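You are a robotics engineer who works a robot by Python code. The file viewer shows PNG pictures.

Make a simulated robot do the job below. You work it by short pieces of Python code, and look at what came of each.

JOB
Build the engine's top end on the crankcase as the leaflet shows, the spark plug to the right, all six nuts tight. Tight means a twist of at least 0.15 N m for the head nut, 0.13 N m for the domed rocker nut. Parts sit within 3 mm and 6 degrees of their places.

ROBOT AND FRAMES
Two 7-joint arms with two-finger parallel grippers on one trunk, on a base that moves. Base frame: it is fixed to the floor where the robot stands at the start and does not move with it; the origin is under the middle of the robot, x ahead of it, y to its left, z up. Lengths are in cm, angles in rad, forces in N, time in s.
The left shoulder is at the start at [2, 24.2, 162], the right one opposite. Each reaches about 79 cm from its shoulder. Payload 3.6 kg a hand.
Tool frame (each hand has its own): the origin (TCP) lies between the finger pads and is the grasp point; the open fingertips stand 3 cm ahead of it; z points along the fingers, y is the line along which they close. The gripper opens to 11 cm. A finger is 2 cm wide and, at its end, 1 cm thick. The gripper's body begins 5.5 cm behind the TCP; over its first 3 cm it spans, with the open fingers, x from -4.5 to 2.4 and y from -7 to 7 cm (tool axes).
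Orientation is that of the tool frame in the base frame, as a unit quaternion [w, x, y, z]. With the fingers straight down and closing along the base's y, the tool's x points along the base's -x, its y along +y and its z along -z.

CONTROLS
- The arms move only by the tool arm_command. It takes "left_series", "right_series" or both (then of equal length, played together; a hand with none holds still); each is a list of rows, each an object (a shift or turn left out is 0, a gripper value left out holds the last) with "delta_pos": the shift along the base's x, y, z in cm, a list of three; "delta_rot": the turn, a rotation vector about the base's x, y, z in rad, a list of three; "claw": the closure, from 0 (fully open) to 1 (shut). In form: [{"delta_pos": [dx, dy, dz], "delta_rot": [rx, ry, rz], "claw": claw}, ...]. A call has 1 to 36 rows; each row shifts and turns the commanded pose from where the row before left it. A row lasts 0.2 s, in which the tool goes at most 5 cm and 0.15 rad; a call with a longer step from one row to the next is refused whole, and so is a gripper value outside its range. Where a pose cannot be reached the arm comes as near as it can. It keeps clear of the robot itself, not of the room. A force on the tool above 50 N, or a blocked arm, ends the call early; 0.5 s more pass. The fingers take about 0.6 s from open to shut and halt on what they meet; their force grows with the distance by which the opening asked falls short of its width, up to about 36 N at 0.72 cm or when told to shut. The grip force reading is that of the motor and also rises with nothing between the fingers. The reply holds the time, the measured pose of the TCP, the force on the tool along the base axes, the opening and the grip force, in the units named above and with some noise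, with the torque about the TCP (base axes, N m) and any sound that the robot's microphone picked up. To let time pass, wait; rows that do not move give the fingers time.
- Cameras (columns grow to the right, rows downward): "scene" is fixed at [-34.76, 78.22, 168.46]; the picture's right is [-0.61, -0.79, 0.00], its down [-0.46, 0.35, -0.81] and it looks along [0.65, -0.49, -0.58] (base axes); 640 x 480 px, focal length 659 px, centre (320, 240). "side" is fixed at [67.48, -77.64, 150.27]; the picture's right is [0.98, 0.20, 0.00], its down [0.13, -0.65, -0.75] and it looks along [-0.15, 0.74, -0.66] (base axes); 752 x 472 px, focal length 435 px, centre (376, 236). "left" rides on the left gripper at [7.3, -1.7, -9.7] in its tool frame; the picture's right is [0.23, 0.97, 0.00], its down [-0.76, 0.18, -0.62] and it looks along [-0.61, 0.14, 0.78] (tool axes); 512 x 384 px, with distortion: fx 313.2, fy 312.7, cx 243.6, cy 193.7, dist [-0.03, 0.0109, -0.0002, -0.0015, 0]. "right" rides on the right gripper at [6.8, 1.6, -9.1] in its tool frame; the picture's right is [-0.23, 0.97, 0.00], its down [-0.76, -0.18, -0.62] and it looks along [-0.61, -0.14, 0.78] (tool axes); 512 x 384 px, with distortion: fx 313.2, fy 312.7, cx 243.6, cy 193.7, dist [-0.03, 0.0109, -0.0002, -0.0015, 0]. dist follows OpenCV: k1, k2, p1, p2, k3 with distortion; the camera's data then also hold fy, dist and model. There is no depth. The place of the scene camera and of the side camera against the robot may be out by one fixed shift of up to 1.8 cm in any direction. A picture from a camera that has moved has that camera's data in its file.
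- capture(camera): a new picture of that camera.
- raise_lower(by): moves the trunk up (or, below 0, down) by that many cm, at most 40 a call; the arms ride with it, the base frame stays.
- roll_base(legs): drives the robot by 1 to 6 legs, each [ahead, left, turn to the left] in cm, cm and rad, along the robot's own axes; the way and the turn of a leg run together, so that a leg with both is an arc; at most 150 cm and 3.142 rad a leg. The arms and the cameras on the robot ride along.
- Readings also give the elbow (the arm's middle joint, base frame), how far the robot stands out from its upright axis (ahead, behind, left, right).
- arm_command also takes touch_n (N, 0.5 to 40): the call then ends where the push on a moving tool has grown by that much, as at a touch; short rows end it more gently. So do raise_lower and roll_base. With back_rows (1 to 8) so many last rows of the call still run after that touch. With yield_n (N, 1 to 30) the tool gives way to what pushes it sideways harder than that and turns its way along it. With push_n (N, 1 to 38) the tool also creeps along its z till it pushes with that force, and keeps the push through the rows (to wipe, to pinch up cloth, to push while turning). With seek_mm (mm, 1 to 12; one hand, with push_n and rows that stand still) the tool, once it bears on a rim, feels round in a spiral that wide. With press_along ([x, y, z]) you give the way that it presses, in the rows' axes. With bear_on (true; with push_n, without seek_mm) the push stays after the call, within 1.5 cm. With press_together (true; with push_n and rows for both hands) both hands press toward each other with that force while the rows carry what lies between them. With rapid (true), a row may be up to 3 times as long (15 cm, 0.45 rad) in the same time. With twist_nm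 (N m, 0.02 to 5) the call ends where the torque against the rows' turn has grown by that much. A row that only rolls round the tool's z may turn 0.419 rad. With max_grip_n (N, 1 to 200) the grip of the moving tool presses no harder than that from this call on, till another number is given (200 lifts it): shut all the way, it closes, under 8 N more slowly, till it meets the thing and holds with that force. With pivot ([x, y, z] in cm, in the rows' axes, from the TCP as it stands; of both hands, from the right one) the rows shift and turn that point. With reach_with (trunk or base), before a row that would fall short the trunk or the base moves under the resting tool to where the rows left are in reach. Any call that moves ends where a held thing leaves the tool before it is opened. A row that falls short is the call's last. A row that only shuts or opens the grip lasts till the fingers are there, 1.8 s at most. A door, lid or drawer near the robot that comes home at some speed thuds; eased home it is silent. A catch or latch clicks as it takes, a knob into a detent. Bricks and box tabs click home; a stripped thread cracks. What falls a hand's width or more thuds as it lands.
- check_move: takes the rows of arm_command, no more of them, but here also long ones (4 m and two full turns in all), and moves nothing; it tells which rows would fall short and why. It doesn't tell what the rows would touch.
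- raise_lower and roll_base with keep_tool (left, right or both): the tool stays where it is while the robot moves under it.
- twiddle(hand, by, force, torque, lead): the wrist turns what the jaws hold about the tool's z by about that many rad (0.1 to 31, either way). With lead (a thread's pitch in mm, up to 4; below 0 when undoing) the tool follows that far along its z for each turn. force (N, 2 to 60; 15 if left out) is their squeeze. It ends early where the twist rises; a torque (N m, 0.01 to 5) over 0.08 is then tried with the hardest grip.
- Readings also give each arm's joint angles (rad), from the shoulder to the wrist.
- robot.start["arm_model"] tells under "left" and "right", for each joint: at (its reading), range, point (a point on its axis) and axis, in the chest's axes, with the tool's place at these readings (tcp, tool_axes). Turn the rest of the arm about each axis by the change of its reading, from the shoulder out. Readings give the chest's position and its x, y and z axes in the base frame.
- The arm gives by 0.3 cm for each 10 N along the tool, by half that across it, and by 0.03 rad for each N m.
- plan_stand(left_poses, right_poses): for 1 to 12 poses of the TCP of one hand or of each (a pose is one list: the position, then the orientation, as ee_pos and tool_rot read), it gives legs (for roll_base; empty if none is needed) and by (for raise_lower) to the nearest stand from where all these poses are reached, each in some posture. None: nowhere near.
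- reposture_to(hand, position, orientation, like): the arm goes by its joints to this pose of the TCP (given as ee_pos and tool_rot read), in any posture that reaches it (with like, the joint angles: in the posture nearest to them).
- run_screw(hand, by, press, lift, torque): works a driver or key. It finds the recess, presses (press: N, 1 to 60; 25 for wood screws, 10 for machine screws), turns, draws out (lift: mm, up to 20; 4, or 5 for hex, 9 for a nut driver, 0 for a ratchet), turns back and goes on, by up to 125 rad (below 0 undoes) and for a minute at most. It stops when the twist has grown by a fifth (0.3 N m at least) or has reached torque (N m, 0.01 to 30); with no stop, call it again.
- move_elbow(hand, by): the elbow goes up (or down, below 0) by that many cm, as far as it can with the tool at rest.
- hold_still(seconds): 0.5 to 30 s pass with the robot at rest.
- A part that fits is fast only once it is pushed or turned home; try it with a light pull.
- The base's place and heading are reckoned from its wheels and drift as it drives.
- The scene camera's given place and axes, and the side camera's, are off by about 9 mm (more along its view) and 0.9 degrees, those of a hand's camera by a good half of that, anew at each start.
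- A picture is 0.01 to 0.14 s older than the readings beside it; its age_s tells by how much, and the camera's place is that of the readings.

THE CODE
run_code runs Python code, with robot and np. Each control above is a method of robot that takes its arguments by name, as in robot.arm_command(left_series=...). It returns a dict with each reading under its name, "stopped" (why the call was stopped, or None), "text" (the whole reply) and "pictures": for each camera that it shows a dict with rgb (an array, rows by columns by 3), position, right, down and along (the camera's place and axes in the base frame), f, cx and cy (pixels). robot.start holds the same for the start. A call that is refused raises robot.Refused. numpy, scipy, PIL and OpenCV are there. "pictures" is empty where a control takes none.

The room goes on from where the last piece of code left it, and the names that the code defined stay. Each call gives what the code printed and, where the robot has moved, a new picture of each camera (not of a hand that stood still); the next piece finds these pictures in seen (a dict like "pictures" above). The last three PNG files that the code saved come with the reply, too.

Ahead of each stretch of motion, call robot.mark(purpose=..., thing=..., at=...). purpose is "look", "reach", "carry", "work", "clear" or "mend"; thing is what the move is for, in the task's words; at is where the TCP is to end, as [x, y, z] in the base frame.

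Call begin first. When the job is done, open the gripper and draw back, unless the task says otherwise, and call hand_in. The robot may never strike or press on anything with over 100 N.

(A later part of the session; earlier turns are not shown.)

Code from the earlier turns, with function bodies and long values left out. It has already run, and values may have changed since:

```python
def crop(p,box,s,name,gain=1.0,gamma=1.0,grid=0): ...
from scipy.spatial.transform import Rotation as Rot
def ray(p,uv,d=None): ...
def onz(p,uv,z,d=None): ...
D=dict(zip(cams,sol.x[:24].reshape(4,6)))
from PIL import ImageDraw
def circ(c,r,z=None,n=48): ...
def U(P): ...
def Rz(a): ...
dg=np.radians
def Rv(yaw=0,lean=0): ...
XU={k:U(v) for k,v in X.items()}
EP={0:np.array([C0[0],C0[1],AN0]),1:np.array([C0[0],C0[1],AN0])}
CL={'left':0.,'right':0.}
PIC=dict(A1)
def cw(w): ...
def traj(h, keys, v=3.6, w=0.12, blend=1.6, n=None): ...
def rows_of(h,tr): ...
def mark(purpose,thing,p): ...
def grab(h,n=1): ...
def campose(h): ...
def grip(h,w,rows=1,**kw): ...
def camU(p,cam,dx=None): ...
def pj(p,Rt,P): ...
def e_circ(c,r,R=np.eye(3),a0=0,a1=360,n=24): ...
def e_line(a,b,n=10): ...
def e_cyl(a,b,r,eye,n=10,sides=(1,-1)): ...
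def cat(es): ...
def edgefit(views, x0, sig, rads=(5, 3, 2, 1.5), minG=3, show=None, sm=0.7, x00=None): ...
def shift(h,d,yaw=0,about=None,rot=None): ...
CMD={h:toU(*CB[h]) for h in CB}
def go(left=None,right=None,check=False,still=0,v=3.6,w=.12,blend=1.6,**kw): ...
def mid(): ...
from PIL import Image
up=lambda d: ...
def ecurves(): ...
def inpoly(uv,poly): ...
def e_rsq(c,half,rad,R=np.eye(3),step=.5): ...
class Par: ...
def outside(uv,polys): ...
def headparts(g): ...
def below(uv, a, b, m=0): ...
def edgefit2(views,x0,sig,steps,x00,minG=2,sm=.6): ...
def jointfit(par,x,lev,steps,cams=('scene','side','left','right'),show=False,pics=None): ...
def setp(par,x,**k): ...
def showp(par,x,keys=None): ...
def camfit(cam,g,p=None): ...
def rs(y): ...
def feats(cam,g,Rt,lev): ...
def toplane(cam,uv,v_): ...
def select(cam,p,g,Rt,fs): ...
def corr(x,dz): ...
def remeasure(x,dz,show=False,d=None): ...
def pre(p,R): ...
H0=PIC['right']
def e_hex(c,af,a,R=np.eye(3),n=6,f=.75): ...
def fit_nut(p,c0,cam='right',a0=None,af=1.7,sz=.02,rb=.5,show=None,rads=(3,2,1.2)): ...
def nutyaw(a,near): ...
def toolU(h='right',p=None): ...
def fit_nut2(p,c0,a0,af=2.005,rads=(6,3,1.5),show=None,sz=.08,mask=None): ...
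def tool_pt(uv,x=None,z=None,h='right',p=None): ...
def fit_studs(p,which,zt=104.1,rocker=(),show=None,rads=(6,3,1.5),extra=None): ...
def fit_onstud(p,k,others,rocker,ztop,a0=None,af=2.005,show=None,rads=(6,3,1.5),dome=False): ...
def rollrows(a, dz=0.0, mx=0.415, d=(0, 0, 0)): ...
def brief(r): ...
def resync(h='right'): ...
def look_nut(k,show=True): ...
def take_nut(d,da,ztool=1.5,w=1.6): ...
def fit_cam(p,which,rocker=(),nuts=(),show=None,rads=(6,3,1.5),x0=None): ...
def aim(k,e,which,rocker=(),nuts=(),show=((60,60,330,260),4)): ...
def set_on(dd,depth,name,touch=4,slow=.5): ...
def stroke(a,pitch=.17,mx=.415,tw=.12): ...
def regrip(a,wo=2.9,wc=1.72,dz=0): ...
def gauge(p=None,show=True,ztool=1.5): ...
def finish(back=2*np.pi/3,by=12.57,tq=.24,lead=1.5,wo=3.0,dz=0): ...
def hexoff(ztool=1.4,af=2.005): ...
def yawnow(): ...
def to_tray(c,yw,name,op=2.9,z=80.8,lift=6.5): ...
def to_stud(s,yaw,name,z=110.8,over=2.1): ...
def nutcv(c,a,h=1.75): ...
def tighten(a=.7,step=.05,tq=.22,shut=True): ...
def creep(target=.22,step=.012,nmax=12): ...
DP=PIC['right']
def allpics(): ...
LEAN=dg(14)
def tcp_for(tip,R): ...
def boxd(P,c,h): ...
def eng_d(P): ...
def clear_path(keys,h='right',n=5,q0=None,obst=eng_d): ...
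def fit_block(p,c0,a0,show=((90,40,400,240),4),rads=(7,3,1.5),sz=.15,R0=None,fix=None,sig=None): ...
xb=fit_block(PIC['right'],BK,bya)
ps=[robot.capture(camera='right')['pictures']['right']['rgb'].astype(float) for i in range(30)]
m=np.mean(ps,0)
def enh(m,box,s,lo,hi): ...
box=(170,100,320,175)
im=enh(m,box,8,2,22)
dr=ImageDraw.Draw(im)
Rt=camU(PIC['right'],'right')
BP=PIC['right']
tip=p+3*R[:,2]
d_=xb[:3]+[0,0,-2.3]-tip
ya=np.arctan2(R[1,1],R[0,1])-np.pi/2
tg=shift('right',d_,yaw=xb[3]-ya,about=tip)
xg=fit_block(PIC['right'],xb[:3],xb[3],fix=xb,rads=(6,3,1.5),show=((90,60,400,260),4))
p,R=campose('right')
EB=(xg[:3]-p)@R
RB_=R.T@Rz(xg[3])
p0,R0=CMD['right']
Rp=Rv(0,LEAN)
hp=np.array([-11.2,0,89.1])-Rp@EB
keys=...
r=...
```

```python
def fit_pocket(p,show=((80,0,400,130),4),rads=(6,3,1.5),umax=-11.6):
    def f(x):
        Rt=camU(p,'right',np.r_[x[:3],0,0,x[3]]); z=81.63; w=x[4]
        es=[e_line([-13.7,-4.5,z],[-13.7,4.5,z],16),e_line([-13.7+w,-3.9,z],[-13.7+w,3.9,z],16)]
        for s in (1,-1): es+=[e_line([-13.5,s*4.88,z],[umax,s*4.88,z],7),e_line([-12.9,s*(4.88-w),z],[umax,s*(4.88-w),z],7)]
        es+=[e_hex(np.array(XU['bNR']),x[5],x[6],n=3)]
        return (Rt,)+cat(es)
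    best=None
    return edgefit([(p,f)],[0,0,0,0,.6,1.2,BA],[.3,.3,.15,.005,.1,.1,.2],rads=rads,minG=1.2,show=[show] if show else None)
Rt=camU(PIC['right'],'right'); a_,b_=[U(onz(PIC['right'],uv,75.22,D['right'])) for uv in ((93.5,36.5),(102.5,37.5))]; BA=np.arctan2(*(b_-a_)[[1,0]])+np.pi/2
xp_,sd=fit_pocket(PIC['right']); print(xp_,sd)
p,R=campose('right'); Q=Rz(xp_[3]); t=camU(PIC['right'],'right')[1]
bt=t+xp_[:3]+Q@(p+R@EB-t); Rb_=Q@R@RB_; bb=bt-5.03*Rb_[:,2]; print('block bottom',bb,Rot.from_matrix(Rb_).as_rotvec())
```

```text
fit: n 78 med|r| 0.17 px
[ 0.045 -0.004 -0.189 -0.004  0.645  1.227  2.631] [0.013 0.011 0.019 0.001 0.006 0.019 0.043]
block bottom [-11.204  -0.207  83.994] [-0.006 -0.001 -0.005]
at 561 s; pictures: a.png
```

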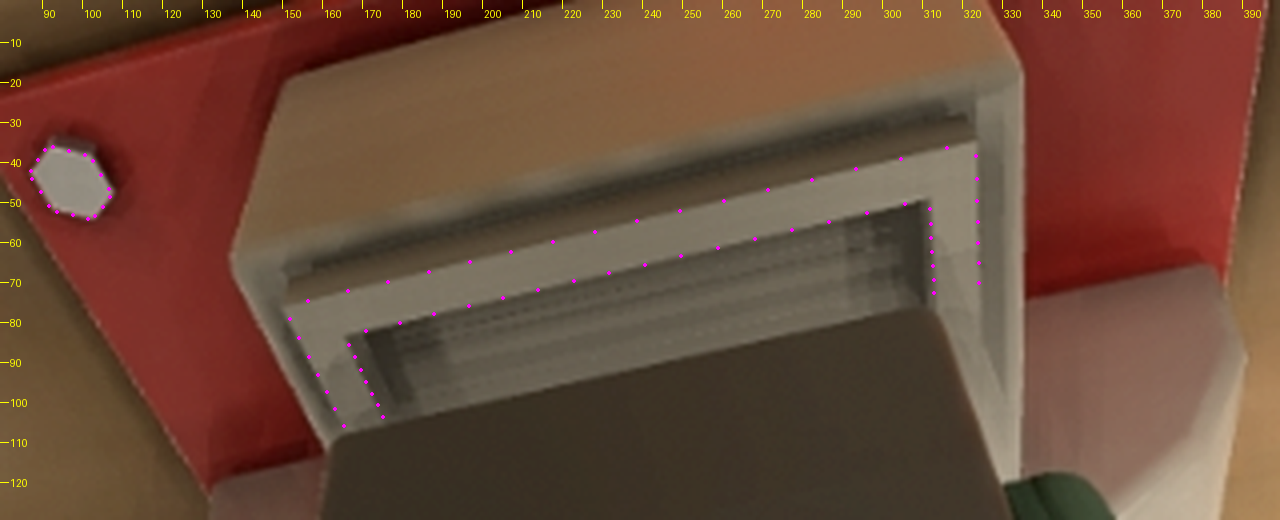

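```python
tg=shift('right',[0,.2,0],about=bb,rot=[.006,.001,.005])
r=go(right=[(tg[0]+[0,0,-1],tg[1],None,.7),(tg[0]+[0,0,-1.9],tg[1],None,.7)],blend=1,still=2); grab('right',10)
def block_est(umax,show=((60,20,400,180),3.8)):
    xp_,sd=fit_pocket(PIC['right'],umax=umax,show=show,rads=(4,2,1.5)); p,R=campose('right'); Q=Rz(xp_[3]); t=camU(PIC['right'],'right')[1]
    bt=t+xp_[:3]+Q@(p+R@EB-t); Rb_=Q@R@RB_; bb=bt-5.03*Rb_[:,2]; print(xp_,'block bottom',bb,Rot.from_matrix(Rb_).as_rotvec()); return bb,Rb_
bb,Rb_=block_est(-12.7)
```

```text
t 561.9 stopped: None
  right U [-11.828   0.023  87.8  ] F [-0.4, -0.3, -7.4] M [0.01, 0.04, -0.01] w 8.38 g 32.4 q [1.274, 0.175, -1.993, 1.972, 1.325, -1.712, 2.658]
  > right joints allow a turn about the tool's z of: [0.349, -5.934]
  > stops so far: 1, the hardest at 63 N
   right cam-pose [-11.859   0.037  87.867] minus cmd [ 0.011 -0.108  0.017] [ 0.001 -0.002 -0.004]
fit: n 67 med|r| 0.29 px
[-0.086 -0.007 -0.001 -0.     0.648  1.241  2.648] block bottom [-11.256   0.053  82.189] [ 0.001 -0.003 -0.   ]
at 562 s; pictures: scene, right, side, a.png
```

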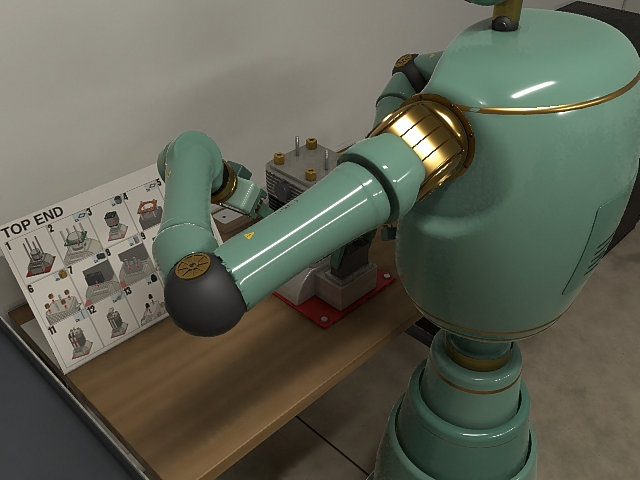

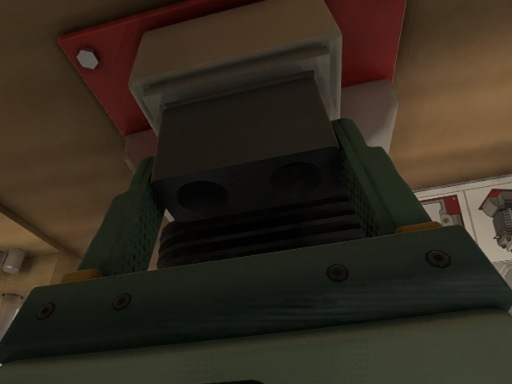

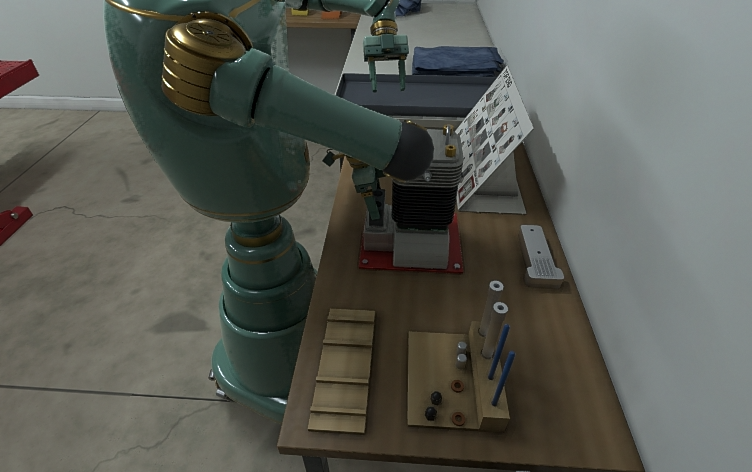

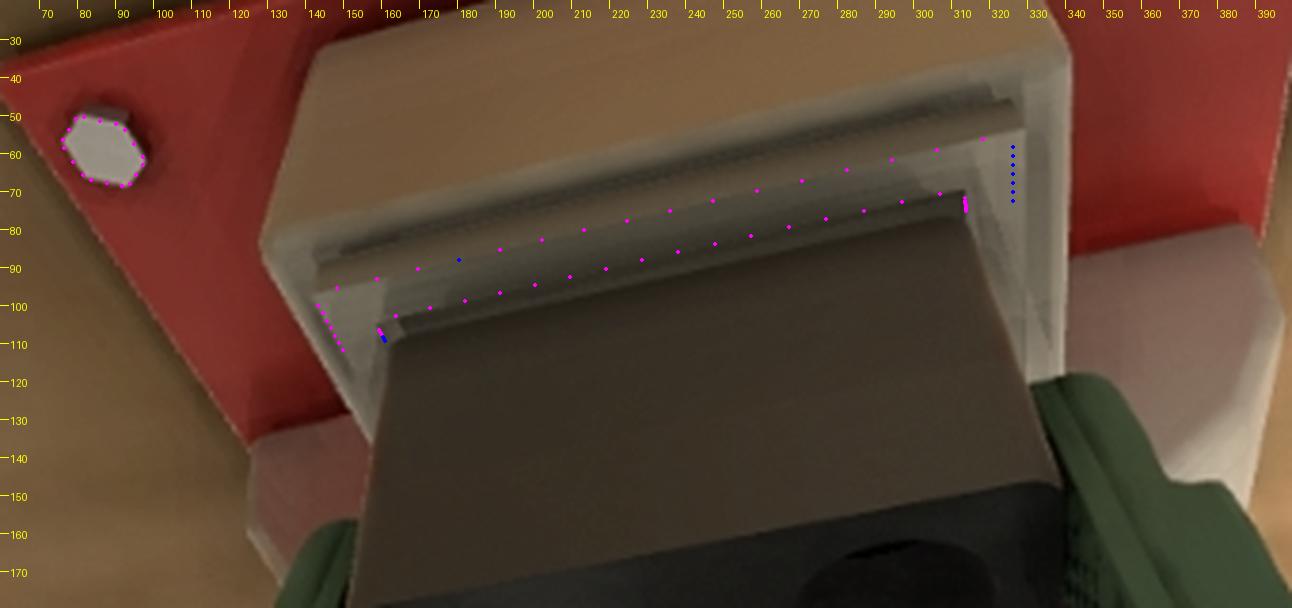

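```python
def fit_pocket(p,show=((80,0,400,130),4),rads=(6,3,1.5),umax=-11.6,x0=None):
    def f(x):
        Rt=camU(p,'right',np.r_[x[:3],0,0,x[3]]); z=81.63; w=x[4]
        es=[e_line([-13.7,-4.5,z],[-13.7,4.5,z],16),e_line([-13.7+w,-3.9,z],[-13.7+w,3.9,z],16)]
        for s in (1,-1): es+=[e_line([-13.5,s*4.88,z],[umax,s*4.88,z],10)]
        es+=[e_hex(np.array(XU['bNR']),x[5],x[6],n=3)]
        return (Rt,)+cat(es)
    return edgefit([(p,f)],x0,[.3,.3,.15,.005,.02,.02,.05],rads=rads,minG=1.2,show=[show] if show else None)
xq,sd=fit_pocket(PIC['right'],((60,20,400,180),3.8),(2.5,2,1.5),-12.3,[.04,-.05,-.2,-.002,.645,1.23,2.64])
p,R=campose('right'); Q=Rz(xq[3]); t=camU(PIC['right'],'right')[1]; bt=t+xq[:3]+Q@(p+R@EB-t); Rb_=Q@R@RB_; bb=bt-5.03*Rb_[:,2]; print(xq,'block bottom',bb,Rot.from_matrix(Rb_).as_rotvec())
```

```text
fit: n 69 med|r| 0.24 px
[ 0.054 -0.091 -0.224 -0.003  0.644  1.231  2.638] block bottom [-11.122  -0.067  81.966] [ 0.001 -0.003 -0.003]
at 562 s; pictures: a.png
```

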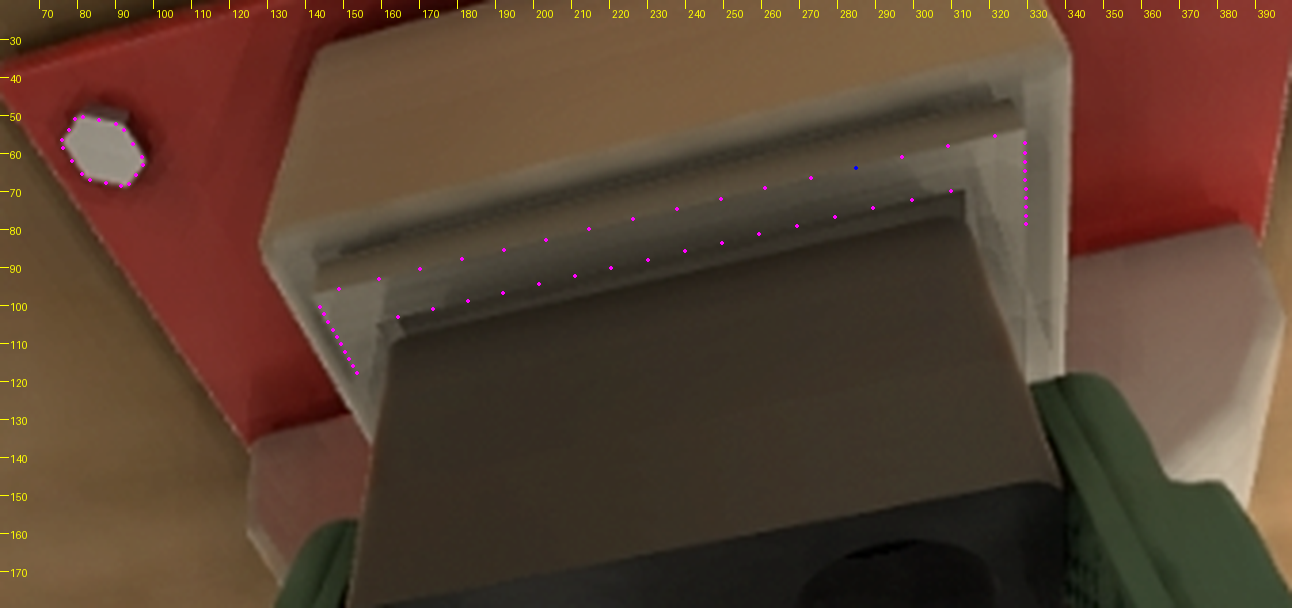

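```python
tg=shift('right',[-.06,.06,0],about=bb,yaw=.002); z0=campose('right')[0][2]
mark('carry','tappet block into the pocket',tg[0]+[0,0,-1.3])
r=go(right=[(tg[0]+[0,0,-.1],tg[1],None,.1),(tg[0]+[0,0,-2.2],tg[1],None,.16)],blend=1,touch_n=9); grab('right',10); print('went down',z0-campose('right')[0][2])
crop(PIC['right'],(60,20,400,200),3.8,'a.png',2,.9,20)
```

```text
t 564.7 stopped: stopped in row 11 (right hand): the force on the tool changed by as much as was asked; the commanded pose now lies on the row's line, as far along as the tool got
  right U [-11.94    0.089  86.68 ] F [-0.4, -0.4, -4.5] M [0.04, 0.01, 0.0] w 8.38 g 32.0 q [1.248, 0.168, -2.002, 1.941, 1.295, -1.696, 2.635]
  > right joints allow a turn about the tool's z of: [1.222, -5.934]
  > stops so far: 1, the hardest at 63 N
  > stopped in row 11 (right hand): the force on the tool changed by as much as was asked; the commanded pose now lies on the row's line, as far along as the tool got
   right cam-pose [-11.886   0.088  86.688] minus cmd [ 0.044 -0.115  1.038] [-0.002 -0.005  0.   ]
  cmd reset to [-11.93    0.204  86.684]
went down 1.1789783521284392
at 565 s; pictures: scene, right, side, a.png
```

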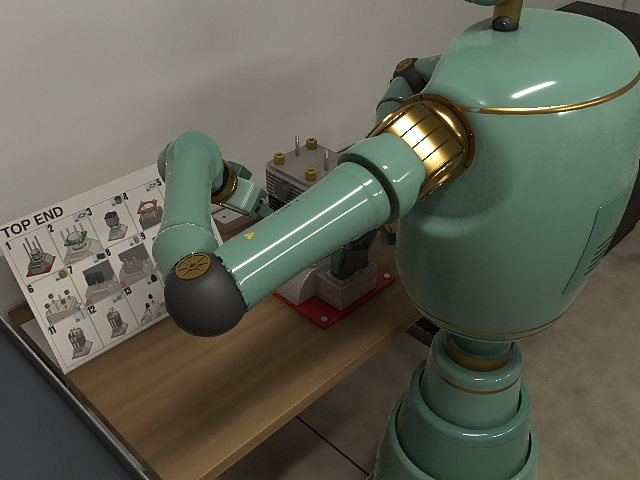

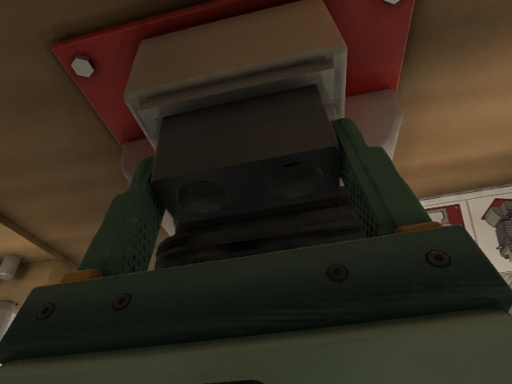

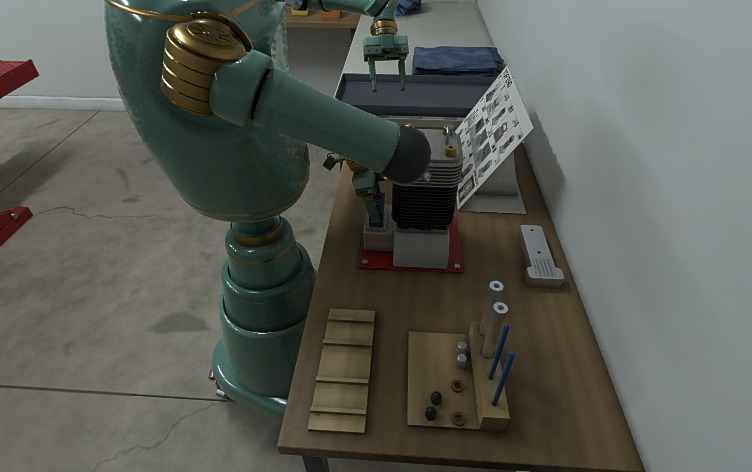

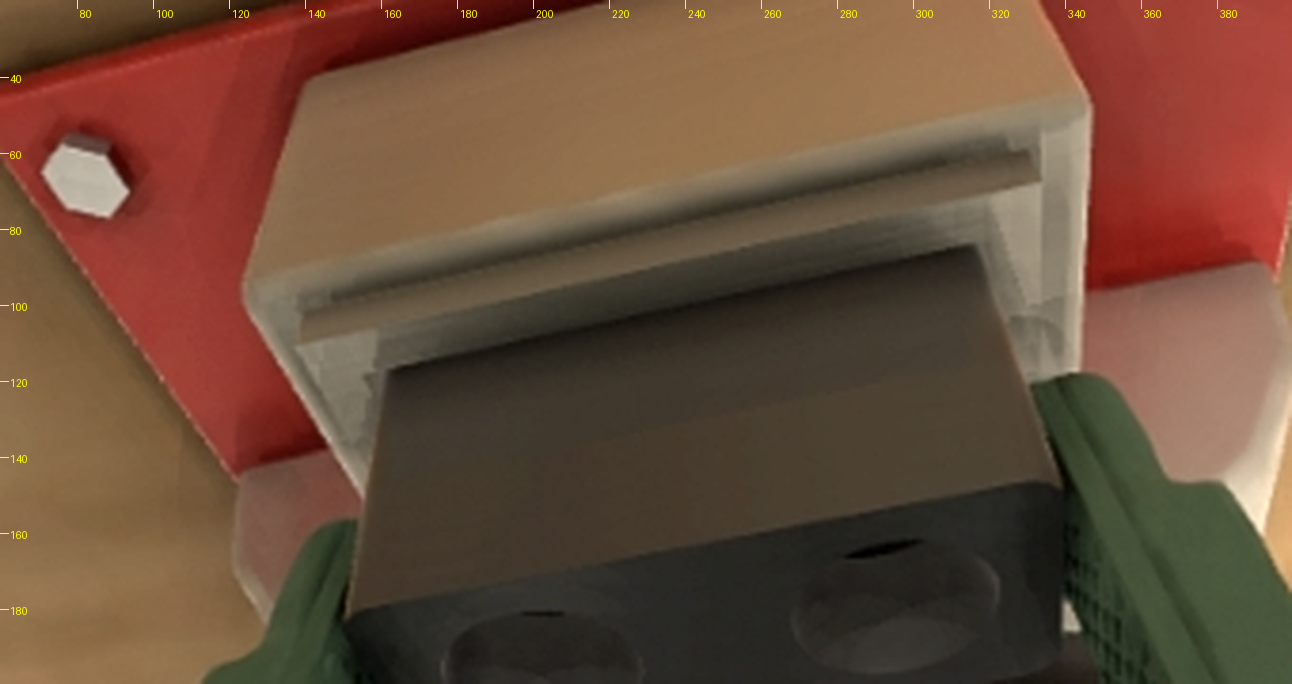

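```python
def fit_tap(p,c0,r0=.8,h=2.9,sz=.05,show=None,rads=(3,2,1.5),sr=.05,cam='right'):
    Rt=camU(p,cam); eye=Rt[1]
    def f(x):
        a=np.degrees(np.arctan2(eye[1]-x[1],eye[0]-x[0]))
        return (Rt,)+cat([e_circ(x[:3]-[0,0,.05],x[3]-.03,a0=a+100,a1=a+260,n=14)]+e_cyl(x[:3]-[0,0,.3],x[:3]-[0,0,h-.3],x[3],eye,n=8)+[e_circ(x[:3]-[0,0,x[4]],x[3],a0=a-70,a1=a+70,n=10)])
    return edgefit([(p,f)],[c0[0],c0[1],c0[2],r0,h],[.3,.3,sz,sr,.15],rads=rads,minG=1.2,show=show)[0]
def fit_seal(p,c0,sz=.05,show=None,rads=(3,2,1.5),x0=(1.1,.57,.65),sr=.06):
    Rt=camU(p,'right'); eye=Rt[1]
    def f(x):
        a=np.degrees(np.arctan2(eye[1]-x[1],eye[0]-x[0]))
        return (Rt,)+cat([e_circ(x[:3],x[3],a0=a+90,a1=a+270,n=16),e_circ(x[:3],x[4],n=20),e_circ(x[:3]-[0,0,x[5]],x[3],a0=a-70,a1=a+70,n=12)])
    return edgefit([(p,f)],[c0[0],c0[1],c0[2]]+list(x0),[.3,.3,sz,sr,sr,.15],rads=rads,minG=1.2,show=show)[0]
for k in ('tp1','tp2'): print(k,fit_tap(H0,XU[k]))
for k in ('se1','se2'): print(k,fit_seal(H0,XU[k]))
print(fit_seal(DP,[6.9,-42.1,75.5],show=[((130,120,210,190),8)],rads=(5,3,1.5)))
grab('side',10); ps_=PIC['side']
for nm,uv,v_ in (('rack top near corner',(482.5,416.5),-50.1),('rack foot',(479,428),-50.1),('rack top far',(509,417.5),-50.1),('chest front',(309,150),-3),('chest front 2',(306,190),-3),('chest front 3',(303,110),-3)):
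    t,v=ray(ps_,uv,D['side']); R_,t=camU(ps_,'side'); v=Rz(-EP[0][2])@v; print(nm,t+v*(v_-t[1])/v[1])
```

```text
fit: n 35 med|r| 0.17 px
tp1 [  7.933 -34.789  77.74    0.894   2.514]
fit: n 38 med|r| 0.31 px
tp2 [  7.709 -37.577  77.689   0.833   3.495]
fit: n 48 med|r| 0.09 px
se1 [  6.729 -42.239  75.497   1.191   0.629   0.593]
fit: n 47 med|r| 0.09 px
se2 [  6.467 -48.661  75.518   1.191   0.625   0.601]
fit: n 46 med|r| 0.11 px
[  6.921 -42.153  75.503   1.177   0.627   0.019]
rack top near corner [ 10.024 -50.1    79.46 ]
rack foot [ 10.074 -50.1    75.27 ]
rack top far [ 14.364 -50.1    79.705]
chest front [-25.847  -3.    101.681]
chest front 2 [-27.715  -3.     90.875]
chest front 3 [-26.103  -3.    111.017]
at 565 s; pictures: a.png
```

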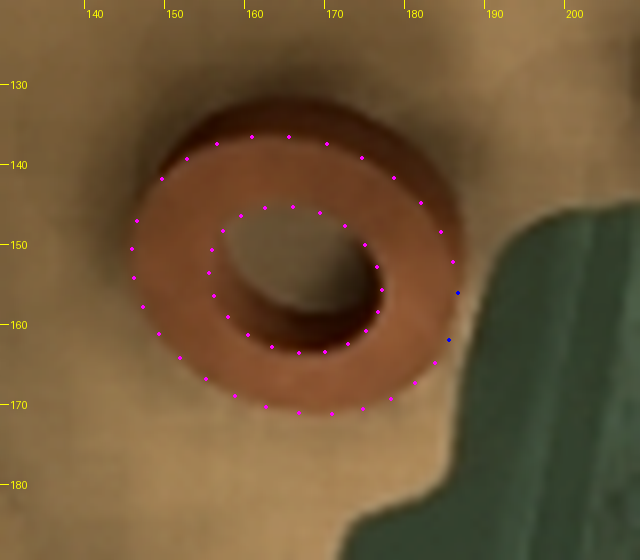

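```python
LT=dg(22); TP2=np.array([7.72,-37.58,77.72]); TP1=np.array([7.95,-34.75,77.72]); BT=85.8
def tip_pose(c,psi,lean,below,back=0.):
    R=Rv(psi,lean); tip=np.array(c,float)+Rz(psi)@[-back,0,-below]; return tcp_for(tip,R),R
p0,R0=CMD['right']; g2,Rg=tip_pose(TP2,dg(42),LT,.75,.1); hov=g2-2.4*Rg[:,2]
keys=[(p0,R0,9.6),(p0+[0,0,3.6],R0,None,1.8),([-12.6,-7,90.6],R0),([-12.4,-16,89.5],Rv(dg(8),dg(16)),6),([-4,-27,87],Rv(dg(28),dg(20)),3),(hov-4*Rg[:,2],Rg,2.35),(hov,Rg,None,2)]
clear_path(keys); go(right=keys,check=True)
for psi in (0,15,25):
    for v_ in (2.2,-2.2):
        for hgt in (5.5,1.2):
            pp,RR=tip_pose([-11.2,v_,BT+hgt],dg(psi),LT,.75,.1); r=robot.check_move(right_series=rows_of('right',traj('right',[(p0+[0,0,3.6],R0),(pp,RR)],3.6,.12,1.6))); print(psi,v_,hgt,r['text'][:150])
```

```text
[-11.9   0.2  86.7] e 0.00 [ 1.25  0.17 -2.    1.94  1.29 -1.69  2.62] el [ -6. -25. 115.] room fore/wrist/body/cam [ 3.5  3.9  1.5 11.7]
[-11.9   0.2  90.3] e 0.00 [ 1.33  0.18 -1.97  2.02  1.4  -1.74  2.67] el [ -5. -25. 117.] room fore/wrist/body/cam [ 3.9  4.1  1.5 11.7]
[-12.6  -7.   90.6] e 0.00 [ 1.34  0.4  -2.03  2.23  1.3  -1.74  2.68] el [ -5. -32. 118.] room fore/wrist/body/cam [ 5.9  5.5  1.6 11.9]
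[-12.4 -16.   89.5] e 0.00 [ 1.35  0.73 -2.17  2.39  0.99 -1.59  2.41] el [ -8. -42. 119.] room fore/wrist/body/cam [ 7.6  6.7  2.7 12.7]
[ -4. -27.  87.] e 0.00 [ 1.55  1.11 -2.38  2.15  0.73 -0.85  1.46] el [-15. -51. 124.] room fore/wrist/body/cam [11.9 11.   6.5 16.3]
[  5.  -40.   85.7] e 0.00 [ 1.58  1.22 -2.36  1.61  1.76 -0.41 -0.2 ] el [-18. -53. 125.] room fore/wrist/body/cam [17.8 16.9 13.3 22.3]
[  6.1 -39.   82. ] e 0.00 [ 1.44  1.1  -2.31  1.48  1.84 -0.32 -0.29] el [-15. -51. 123.] room fore/wrist/body/cam [27.  26.1 23.3 31.9]
19 rows: every row is in reach
0 2.2 5.5 every row is in reach
0 2.2 1.2 every row is in reach
0 -2.2 5.5 right hand would fall short: row 4 (row 4: the arm would meet the robot's body; short by 0.9 cm and 0.035 rad; the last pose is in reach with the trun
0 -2.2 1.2 every row is in reach
15 2.2 5.5 every row is in reach
15 2.2 1.2 every row is in reach
15 -2.2 5.5 every row is in reach
15 -2.2 1.2 every row is in reach
25 2.2 5.5 every row is in reach
25 2.2 1.2 every row is in reach
25 -2.2 5.5 every row is in reach
25 -2.2 1.2 every row is in reach
at 565 s; pictures: scene, side
```

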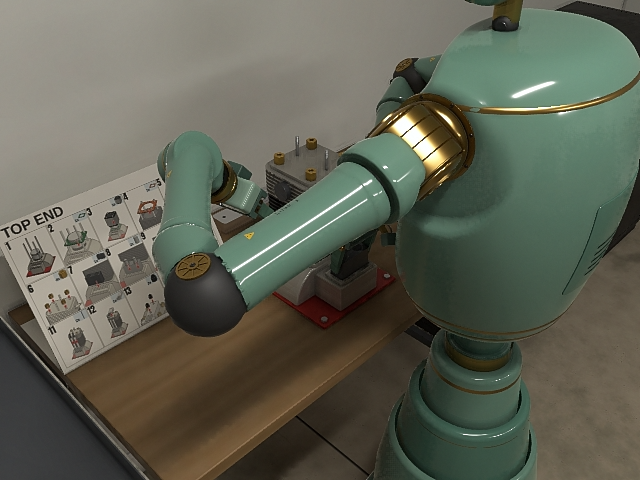

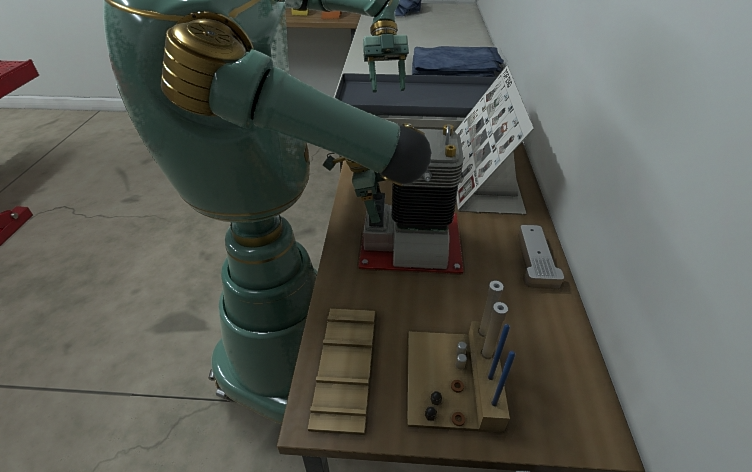

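```python
mark('clear','tappet block',p0+[0,0,3.6])
r=robot.arm_command(right_series=[dict(delta_pos=[0,0,0],claw=cw(9.5))]); CL['right']=cw(9.5); brief(r)
keys=[(p0+[0,0,3.6],R0,None,1.8),([-12.4,-7,90.4],Rv(dg(4),LEAN)),([-11.8,-16,89.],Rv(dg(12),dg(15)),6),([-4,-28,87],Rv(dg(30),dg(20)),3),(hov-4*Rg[:,2]+[-1,0,0],Rg,2.35),(hov,Rg,None,1.8)]
mark('reach','tappet',g2)
r=go(right=keys,still=2,v=3.3); grab('right',10)
crop(PIC['right'],(130,40,370,220),5,'a.png',2,.9,10)
```

```text
t 565.3 stop None U [-11.92   0.08  86.73] F [0.1, 0.0, 0.2] M [-0.01, 0.0, -0.03] w 9.49 g 0.1 q [1.248, 0.175, -1.998, 1.944, 1.293, -1.686, 2.627] []
t 569.7 stopped: None
  right U [  6.056 -39.059  82.02 ] F [0.2, 0.5, -0.1] M [0.05, 0.04, -0.02] w 2.37 g 0.0 q [1.339, 1.152, -2.136, 1.501, 1.749, -0.393, -0.229]
  > right joints allow a turn about the tool's z of: [3.491, -2.793]
  > stops so far: 1, the hardest at 63 N
   right cam-pose [  6.194 -39.134  82.051] minus cmd [ 0.052 -0.133  0.074] [ 0.005 -0.003  0.002]
at 570 s; pictures: scene, right, side, a.png
```

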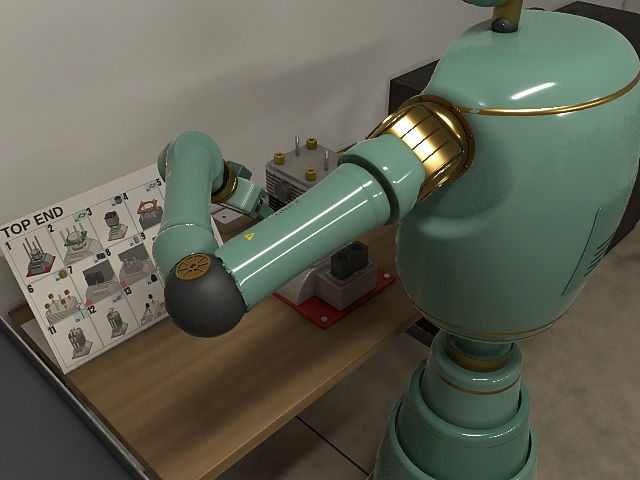

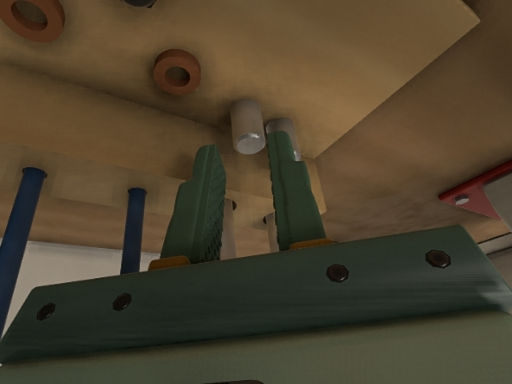

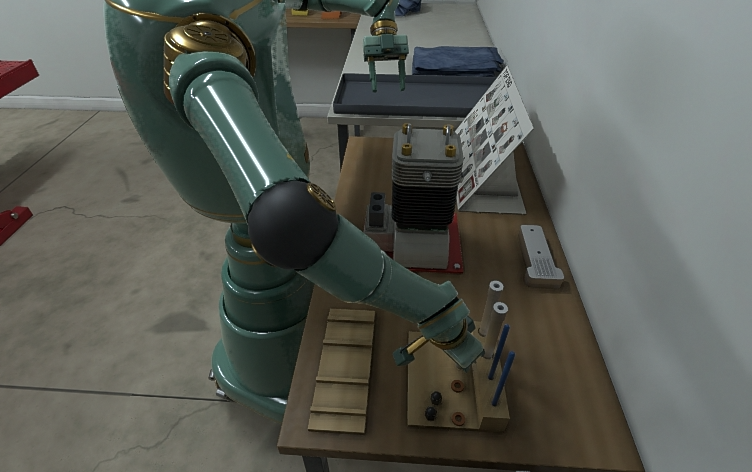

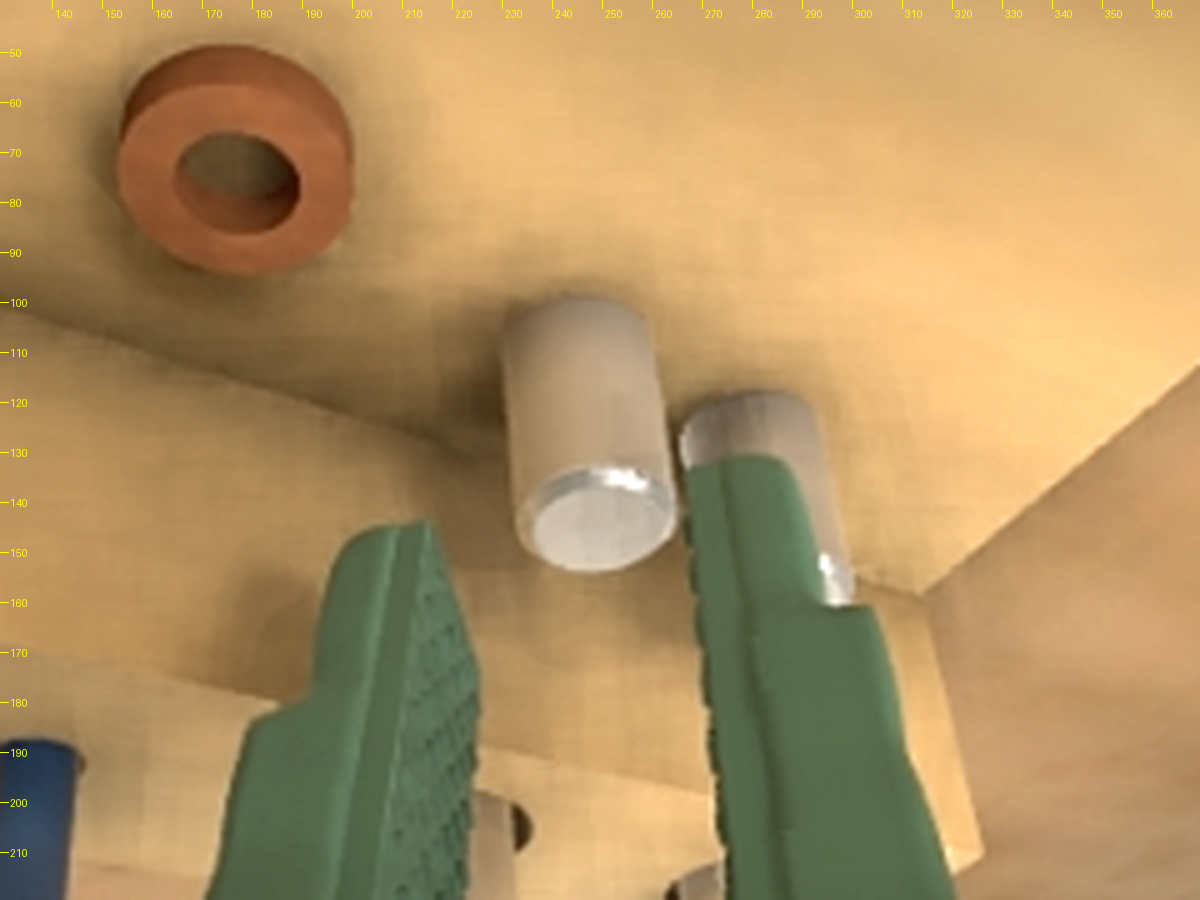

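```python
def fit_tap(p,c0,r0=.82,h=2.9,sz=.05,show=None,rads=(3,2,1.5),sr=.05,cam='right',sides=True,R=np.eye(3)):
    Rt=camU(p,cam); eye=Rt[1]
    def f(x):
        e=(eye-x[:3])@R; a=np.degrees(np.arctan2(e[1],e[0])); dn=-R[:,2]
        es=[e_circ(x[:3],x[5],R,a0=a+120,a1=a+240,n=12),e_circ(x[:3]+dn*(x[4]-.1),x[3],R,a0=a-70,a1=a+70,n=10)]+e_cyl(x[:3]+dn*(.3 if sides else 1.2),x[:3]+dn*(h-.3),x[3],eye,n=10)
        return (Rt,)+cat(es)
    return edgefit([(p,f)],[c0[0],c0[1],c0[2],r0,h,.72],[.3,.3,sz,sr,.15,.05],rads=rads,minG=1.2,show=show)[0]
s_=fit_seal(PIC['right'],[6.8,-42.2,75.45],sz=.3,x0=(1.183,.627,.6),sr=.004,rads=(5,3,1.5)); print(s_)
t_=fit_tap(PIC['right'],TP2+[.1,0,s_[2]-75.45],show=[((200,80,310,170),8)],rads=(5,3,1.5)); print(t_)
p,R=campose('right'); print((t_[:3]-p)@R)
```

```text
fit: n 48 med|r| 0.08 px
[  6.889 -42.118  75.525   1.182   0.63    0.596]
fit: n 41 med|r| 0.08 px
[  7.782 -37.515  77.806   0.917   3.147   0.787]
[-0.482  0.128  4.786]
at 570 s; pictures: a.png
```

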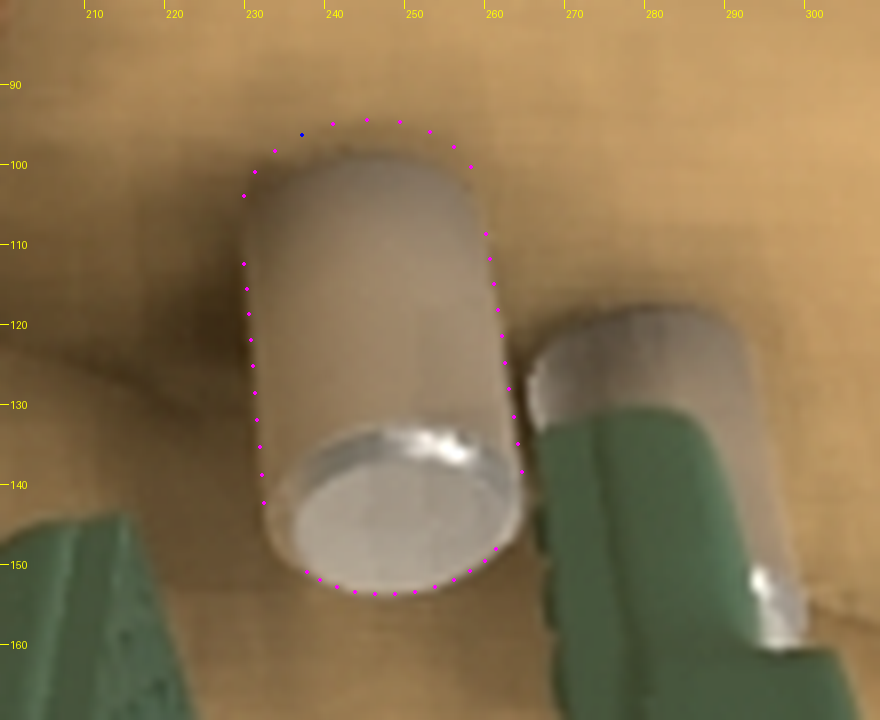

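```python
def approach(c,psi,lean,below,back,touch=3,v=.45,up=1.3):
    p,R=campose('right'); g,Rg=tip_pose(c,psi,lean,below,back); tg=shift('right',g-p); print('move',g-p)
    return go(right=[(tg[0]-up*R[:,2],tg[1],None,v),(tg[0],tg[1],None,v)],blend=1,touch_n=touch)
r=approach(t_[:3],dg(42),LT,.8,.1)
if not r['stopped']:
    r=grip('right',1.5); grab('right',10); p,R=campose('right')
    t2=fit_tap(PIC['right'],t_[:3],r0=.9,h=2.85,sz=.1,sr=.01,sides=False,show=[((190,80,310,200),7)],rads=(4,2,1.5)); print(t2,(t2[:3]-p)@R)
```

```text
move [ 0.678  0.8   -2.263]
t 571.5 stopped: None
  right U [  6.725 -38.351  79.77 ] F [-0.1, -0.4, 0.0] M [-0.01, -0.01, 0.02] w 2.37 g 0.2 q [1.267, 1.079, -2.108, 1.414, 1.789, -0.353, -0.276]
  > right joints allow a turn about the tool's z of: [3.84, -2.793]
  > stops so far: 1, the hardest at 63 N
   right cam-pose [  6.885 -38.215  79.799] minus cmd [ 0.065 -0.015  0.085] [ 0.005 -0.004  0.001]
t 572.0 stopped: None
  right U [  6.699 -38.398  79.74 ] F [0.8, 0.1, 0.1] M [-0.01, 0.05, -0.04] w 1.71 g 9.7 q [1.264, 1.079, -2.107, 1.412, 1.792, -0.353, -0.281]
  > right joints allow a turn about the tool's z of: [3.84, -2.793]
  > stops so far: 1, the hardest at 63 N
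   right cam-pose [  6.725 -38.372  79.68 ] minus cmd [-0.095 -0.172 -0.034] [ 0.004 -0.003  0.003]
fit: n 39 med|r| 0.20 px
[  7.641 -37.566  77.791   0.9     2.799   0.753] [-0.412 -0.02   2.211]
at 572 s; pictures: scene, right, side, a.png
```

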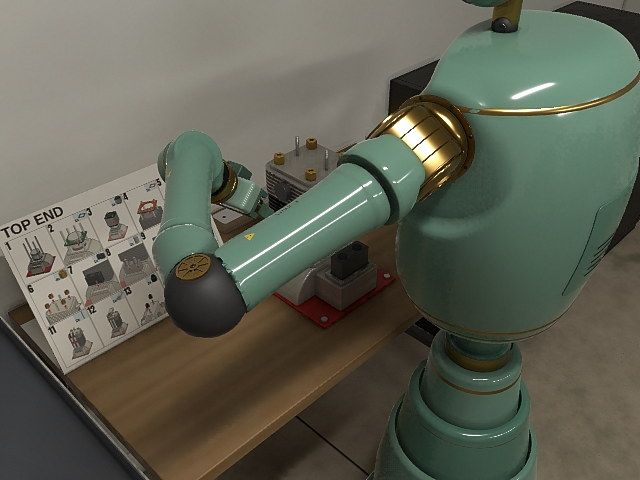

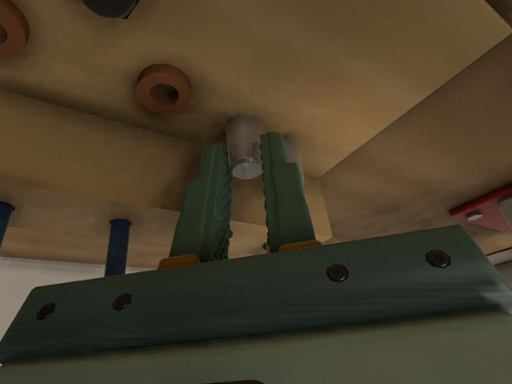

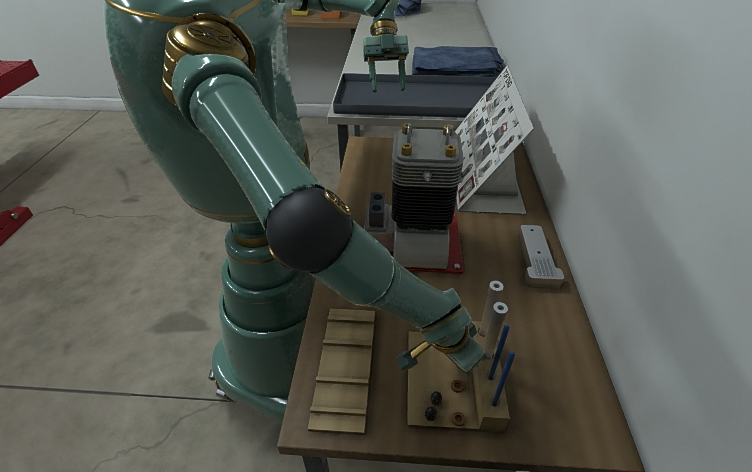

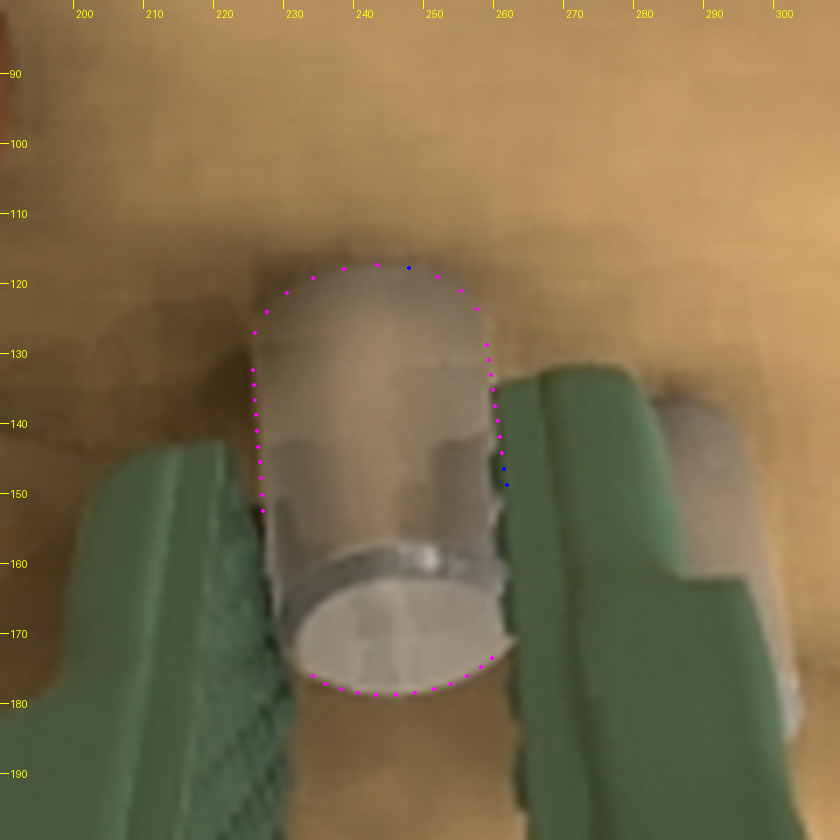

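```python
ET=(t2[:3]-p)@R; RT_=R.T.copy()
def to_block(E,top,v_,psi,lean,name,first=None):
    p0,R0=CMD['right']; Rp=Rv(psi,lean); hp=np.array([-11.2,v_,top])-Rp@E; y0=np.arctan2(R0[1,1],R0[0,1])-np.pi/2; mix=lambda s:Rv(y0+(psi-y0)*s,lean)
    keys=[(p0+[0,0,.8],R0,None,.8),(p0-4.5*R0[:,2]+[0,0,.8],R0,None,2.2),([-3,p0[1]*.5-10,hp[2]-1.5],mix(.4)),([-11,-16,hp[2]+.3],mix(.85)),([hp[0]-.2,v_-5,hp[2]+.5],Rp),(hp,Rp,None,2)]
    clear_path(keys); r=go(right=keys,check=True)
    if 'every row' in r['text']:
        mark('carry',name,hp+[0,0,-3]); r=go(right=keys,still=2,v=3.3); grab('right',12)
    return r
r=to_block(ET,89.8,2.2,dg(15),LT,'tappet to the left bore of the block')
crop(PIC['right'],(110,20,370,210),4.6,'a.png',3,.8,10)
```

```text
[  6.8 -38.2  80.5] e 0.00 [ 1.29  1.09 -2.12  1.43  1.77 -0.37 -0.24] el [-15. -50. 120.] room fore/wrist/body/cam [26.2 25.3 23.1 31.5]
[  5.6 -39.3  84.7] e 0.00 [ 1.41  1.22 -2.14  1.59  1.7  -0.47 -0.15] el [-18. -53. 123.] room fore/wrist/body/cam [26.4 25.5 22.9 31.5]
[ -3.  -29.1  90.2] e 0.00 [ 1.35  1.32 -2.01  2.2   0.93 -0.89  1.07] el [-21. -54. 123.] room fore/wrist/body/cam [18.9 18.  12.3 22. ]
[-11. -16.  92.] e 0.85 [ 1.44  0.77 -2.21  2.43  0.89 -1.52  2.22] el [ -8. -43. 121.] room fore/wrist/body/cam [12.1 11.2  6.8 16.3]
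[-12.6  -2.8  92.2] e 0.00 [ 1.41  0.25 -2.07  2.24  1.23 -1.78  2.62] el [ -4. -27. 119.] room fore/wrist/body/cam [ 8.7  8.4  2.7 13.2]
[-12.4   1.9  91.7] e 0.00 [ 1.38  0.12 -2.02  2.09  1.28 -1.78  2.59] el [ -4. -23. 118.] room fore/wrist/body/cam [ 7.2  8.   2.5 13.2]
19 rows: every row is in reach
t 578.4 stopped: None
  right U [-12.531   1.942  91.84 ] F [-0.3, -0.1, -0.9] M [0.02, 0.01, -0.02] w 1.71 g 9.6 q [0.169, 0.021, -0.988, 2.089, 0.679, -2.372, 1.667]
  > right joints allow a turn about the tool's z of: [0.0, -1.745]
  > stops so far: 1, the hardest at 63 N
   right cam-pose [-12.334   1.996  91.862] minus cmd [0.04  0.09  0.166] [-0.004 -0.001  0.005]
at 578 s; pictures: scene, right, side, a.png
```

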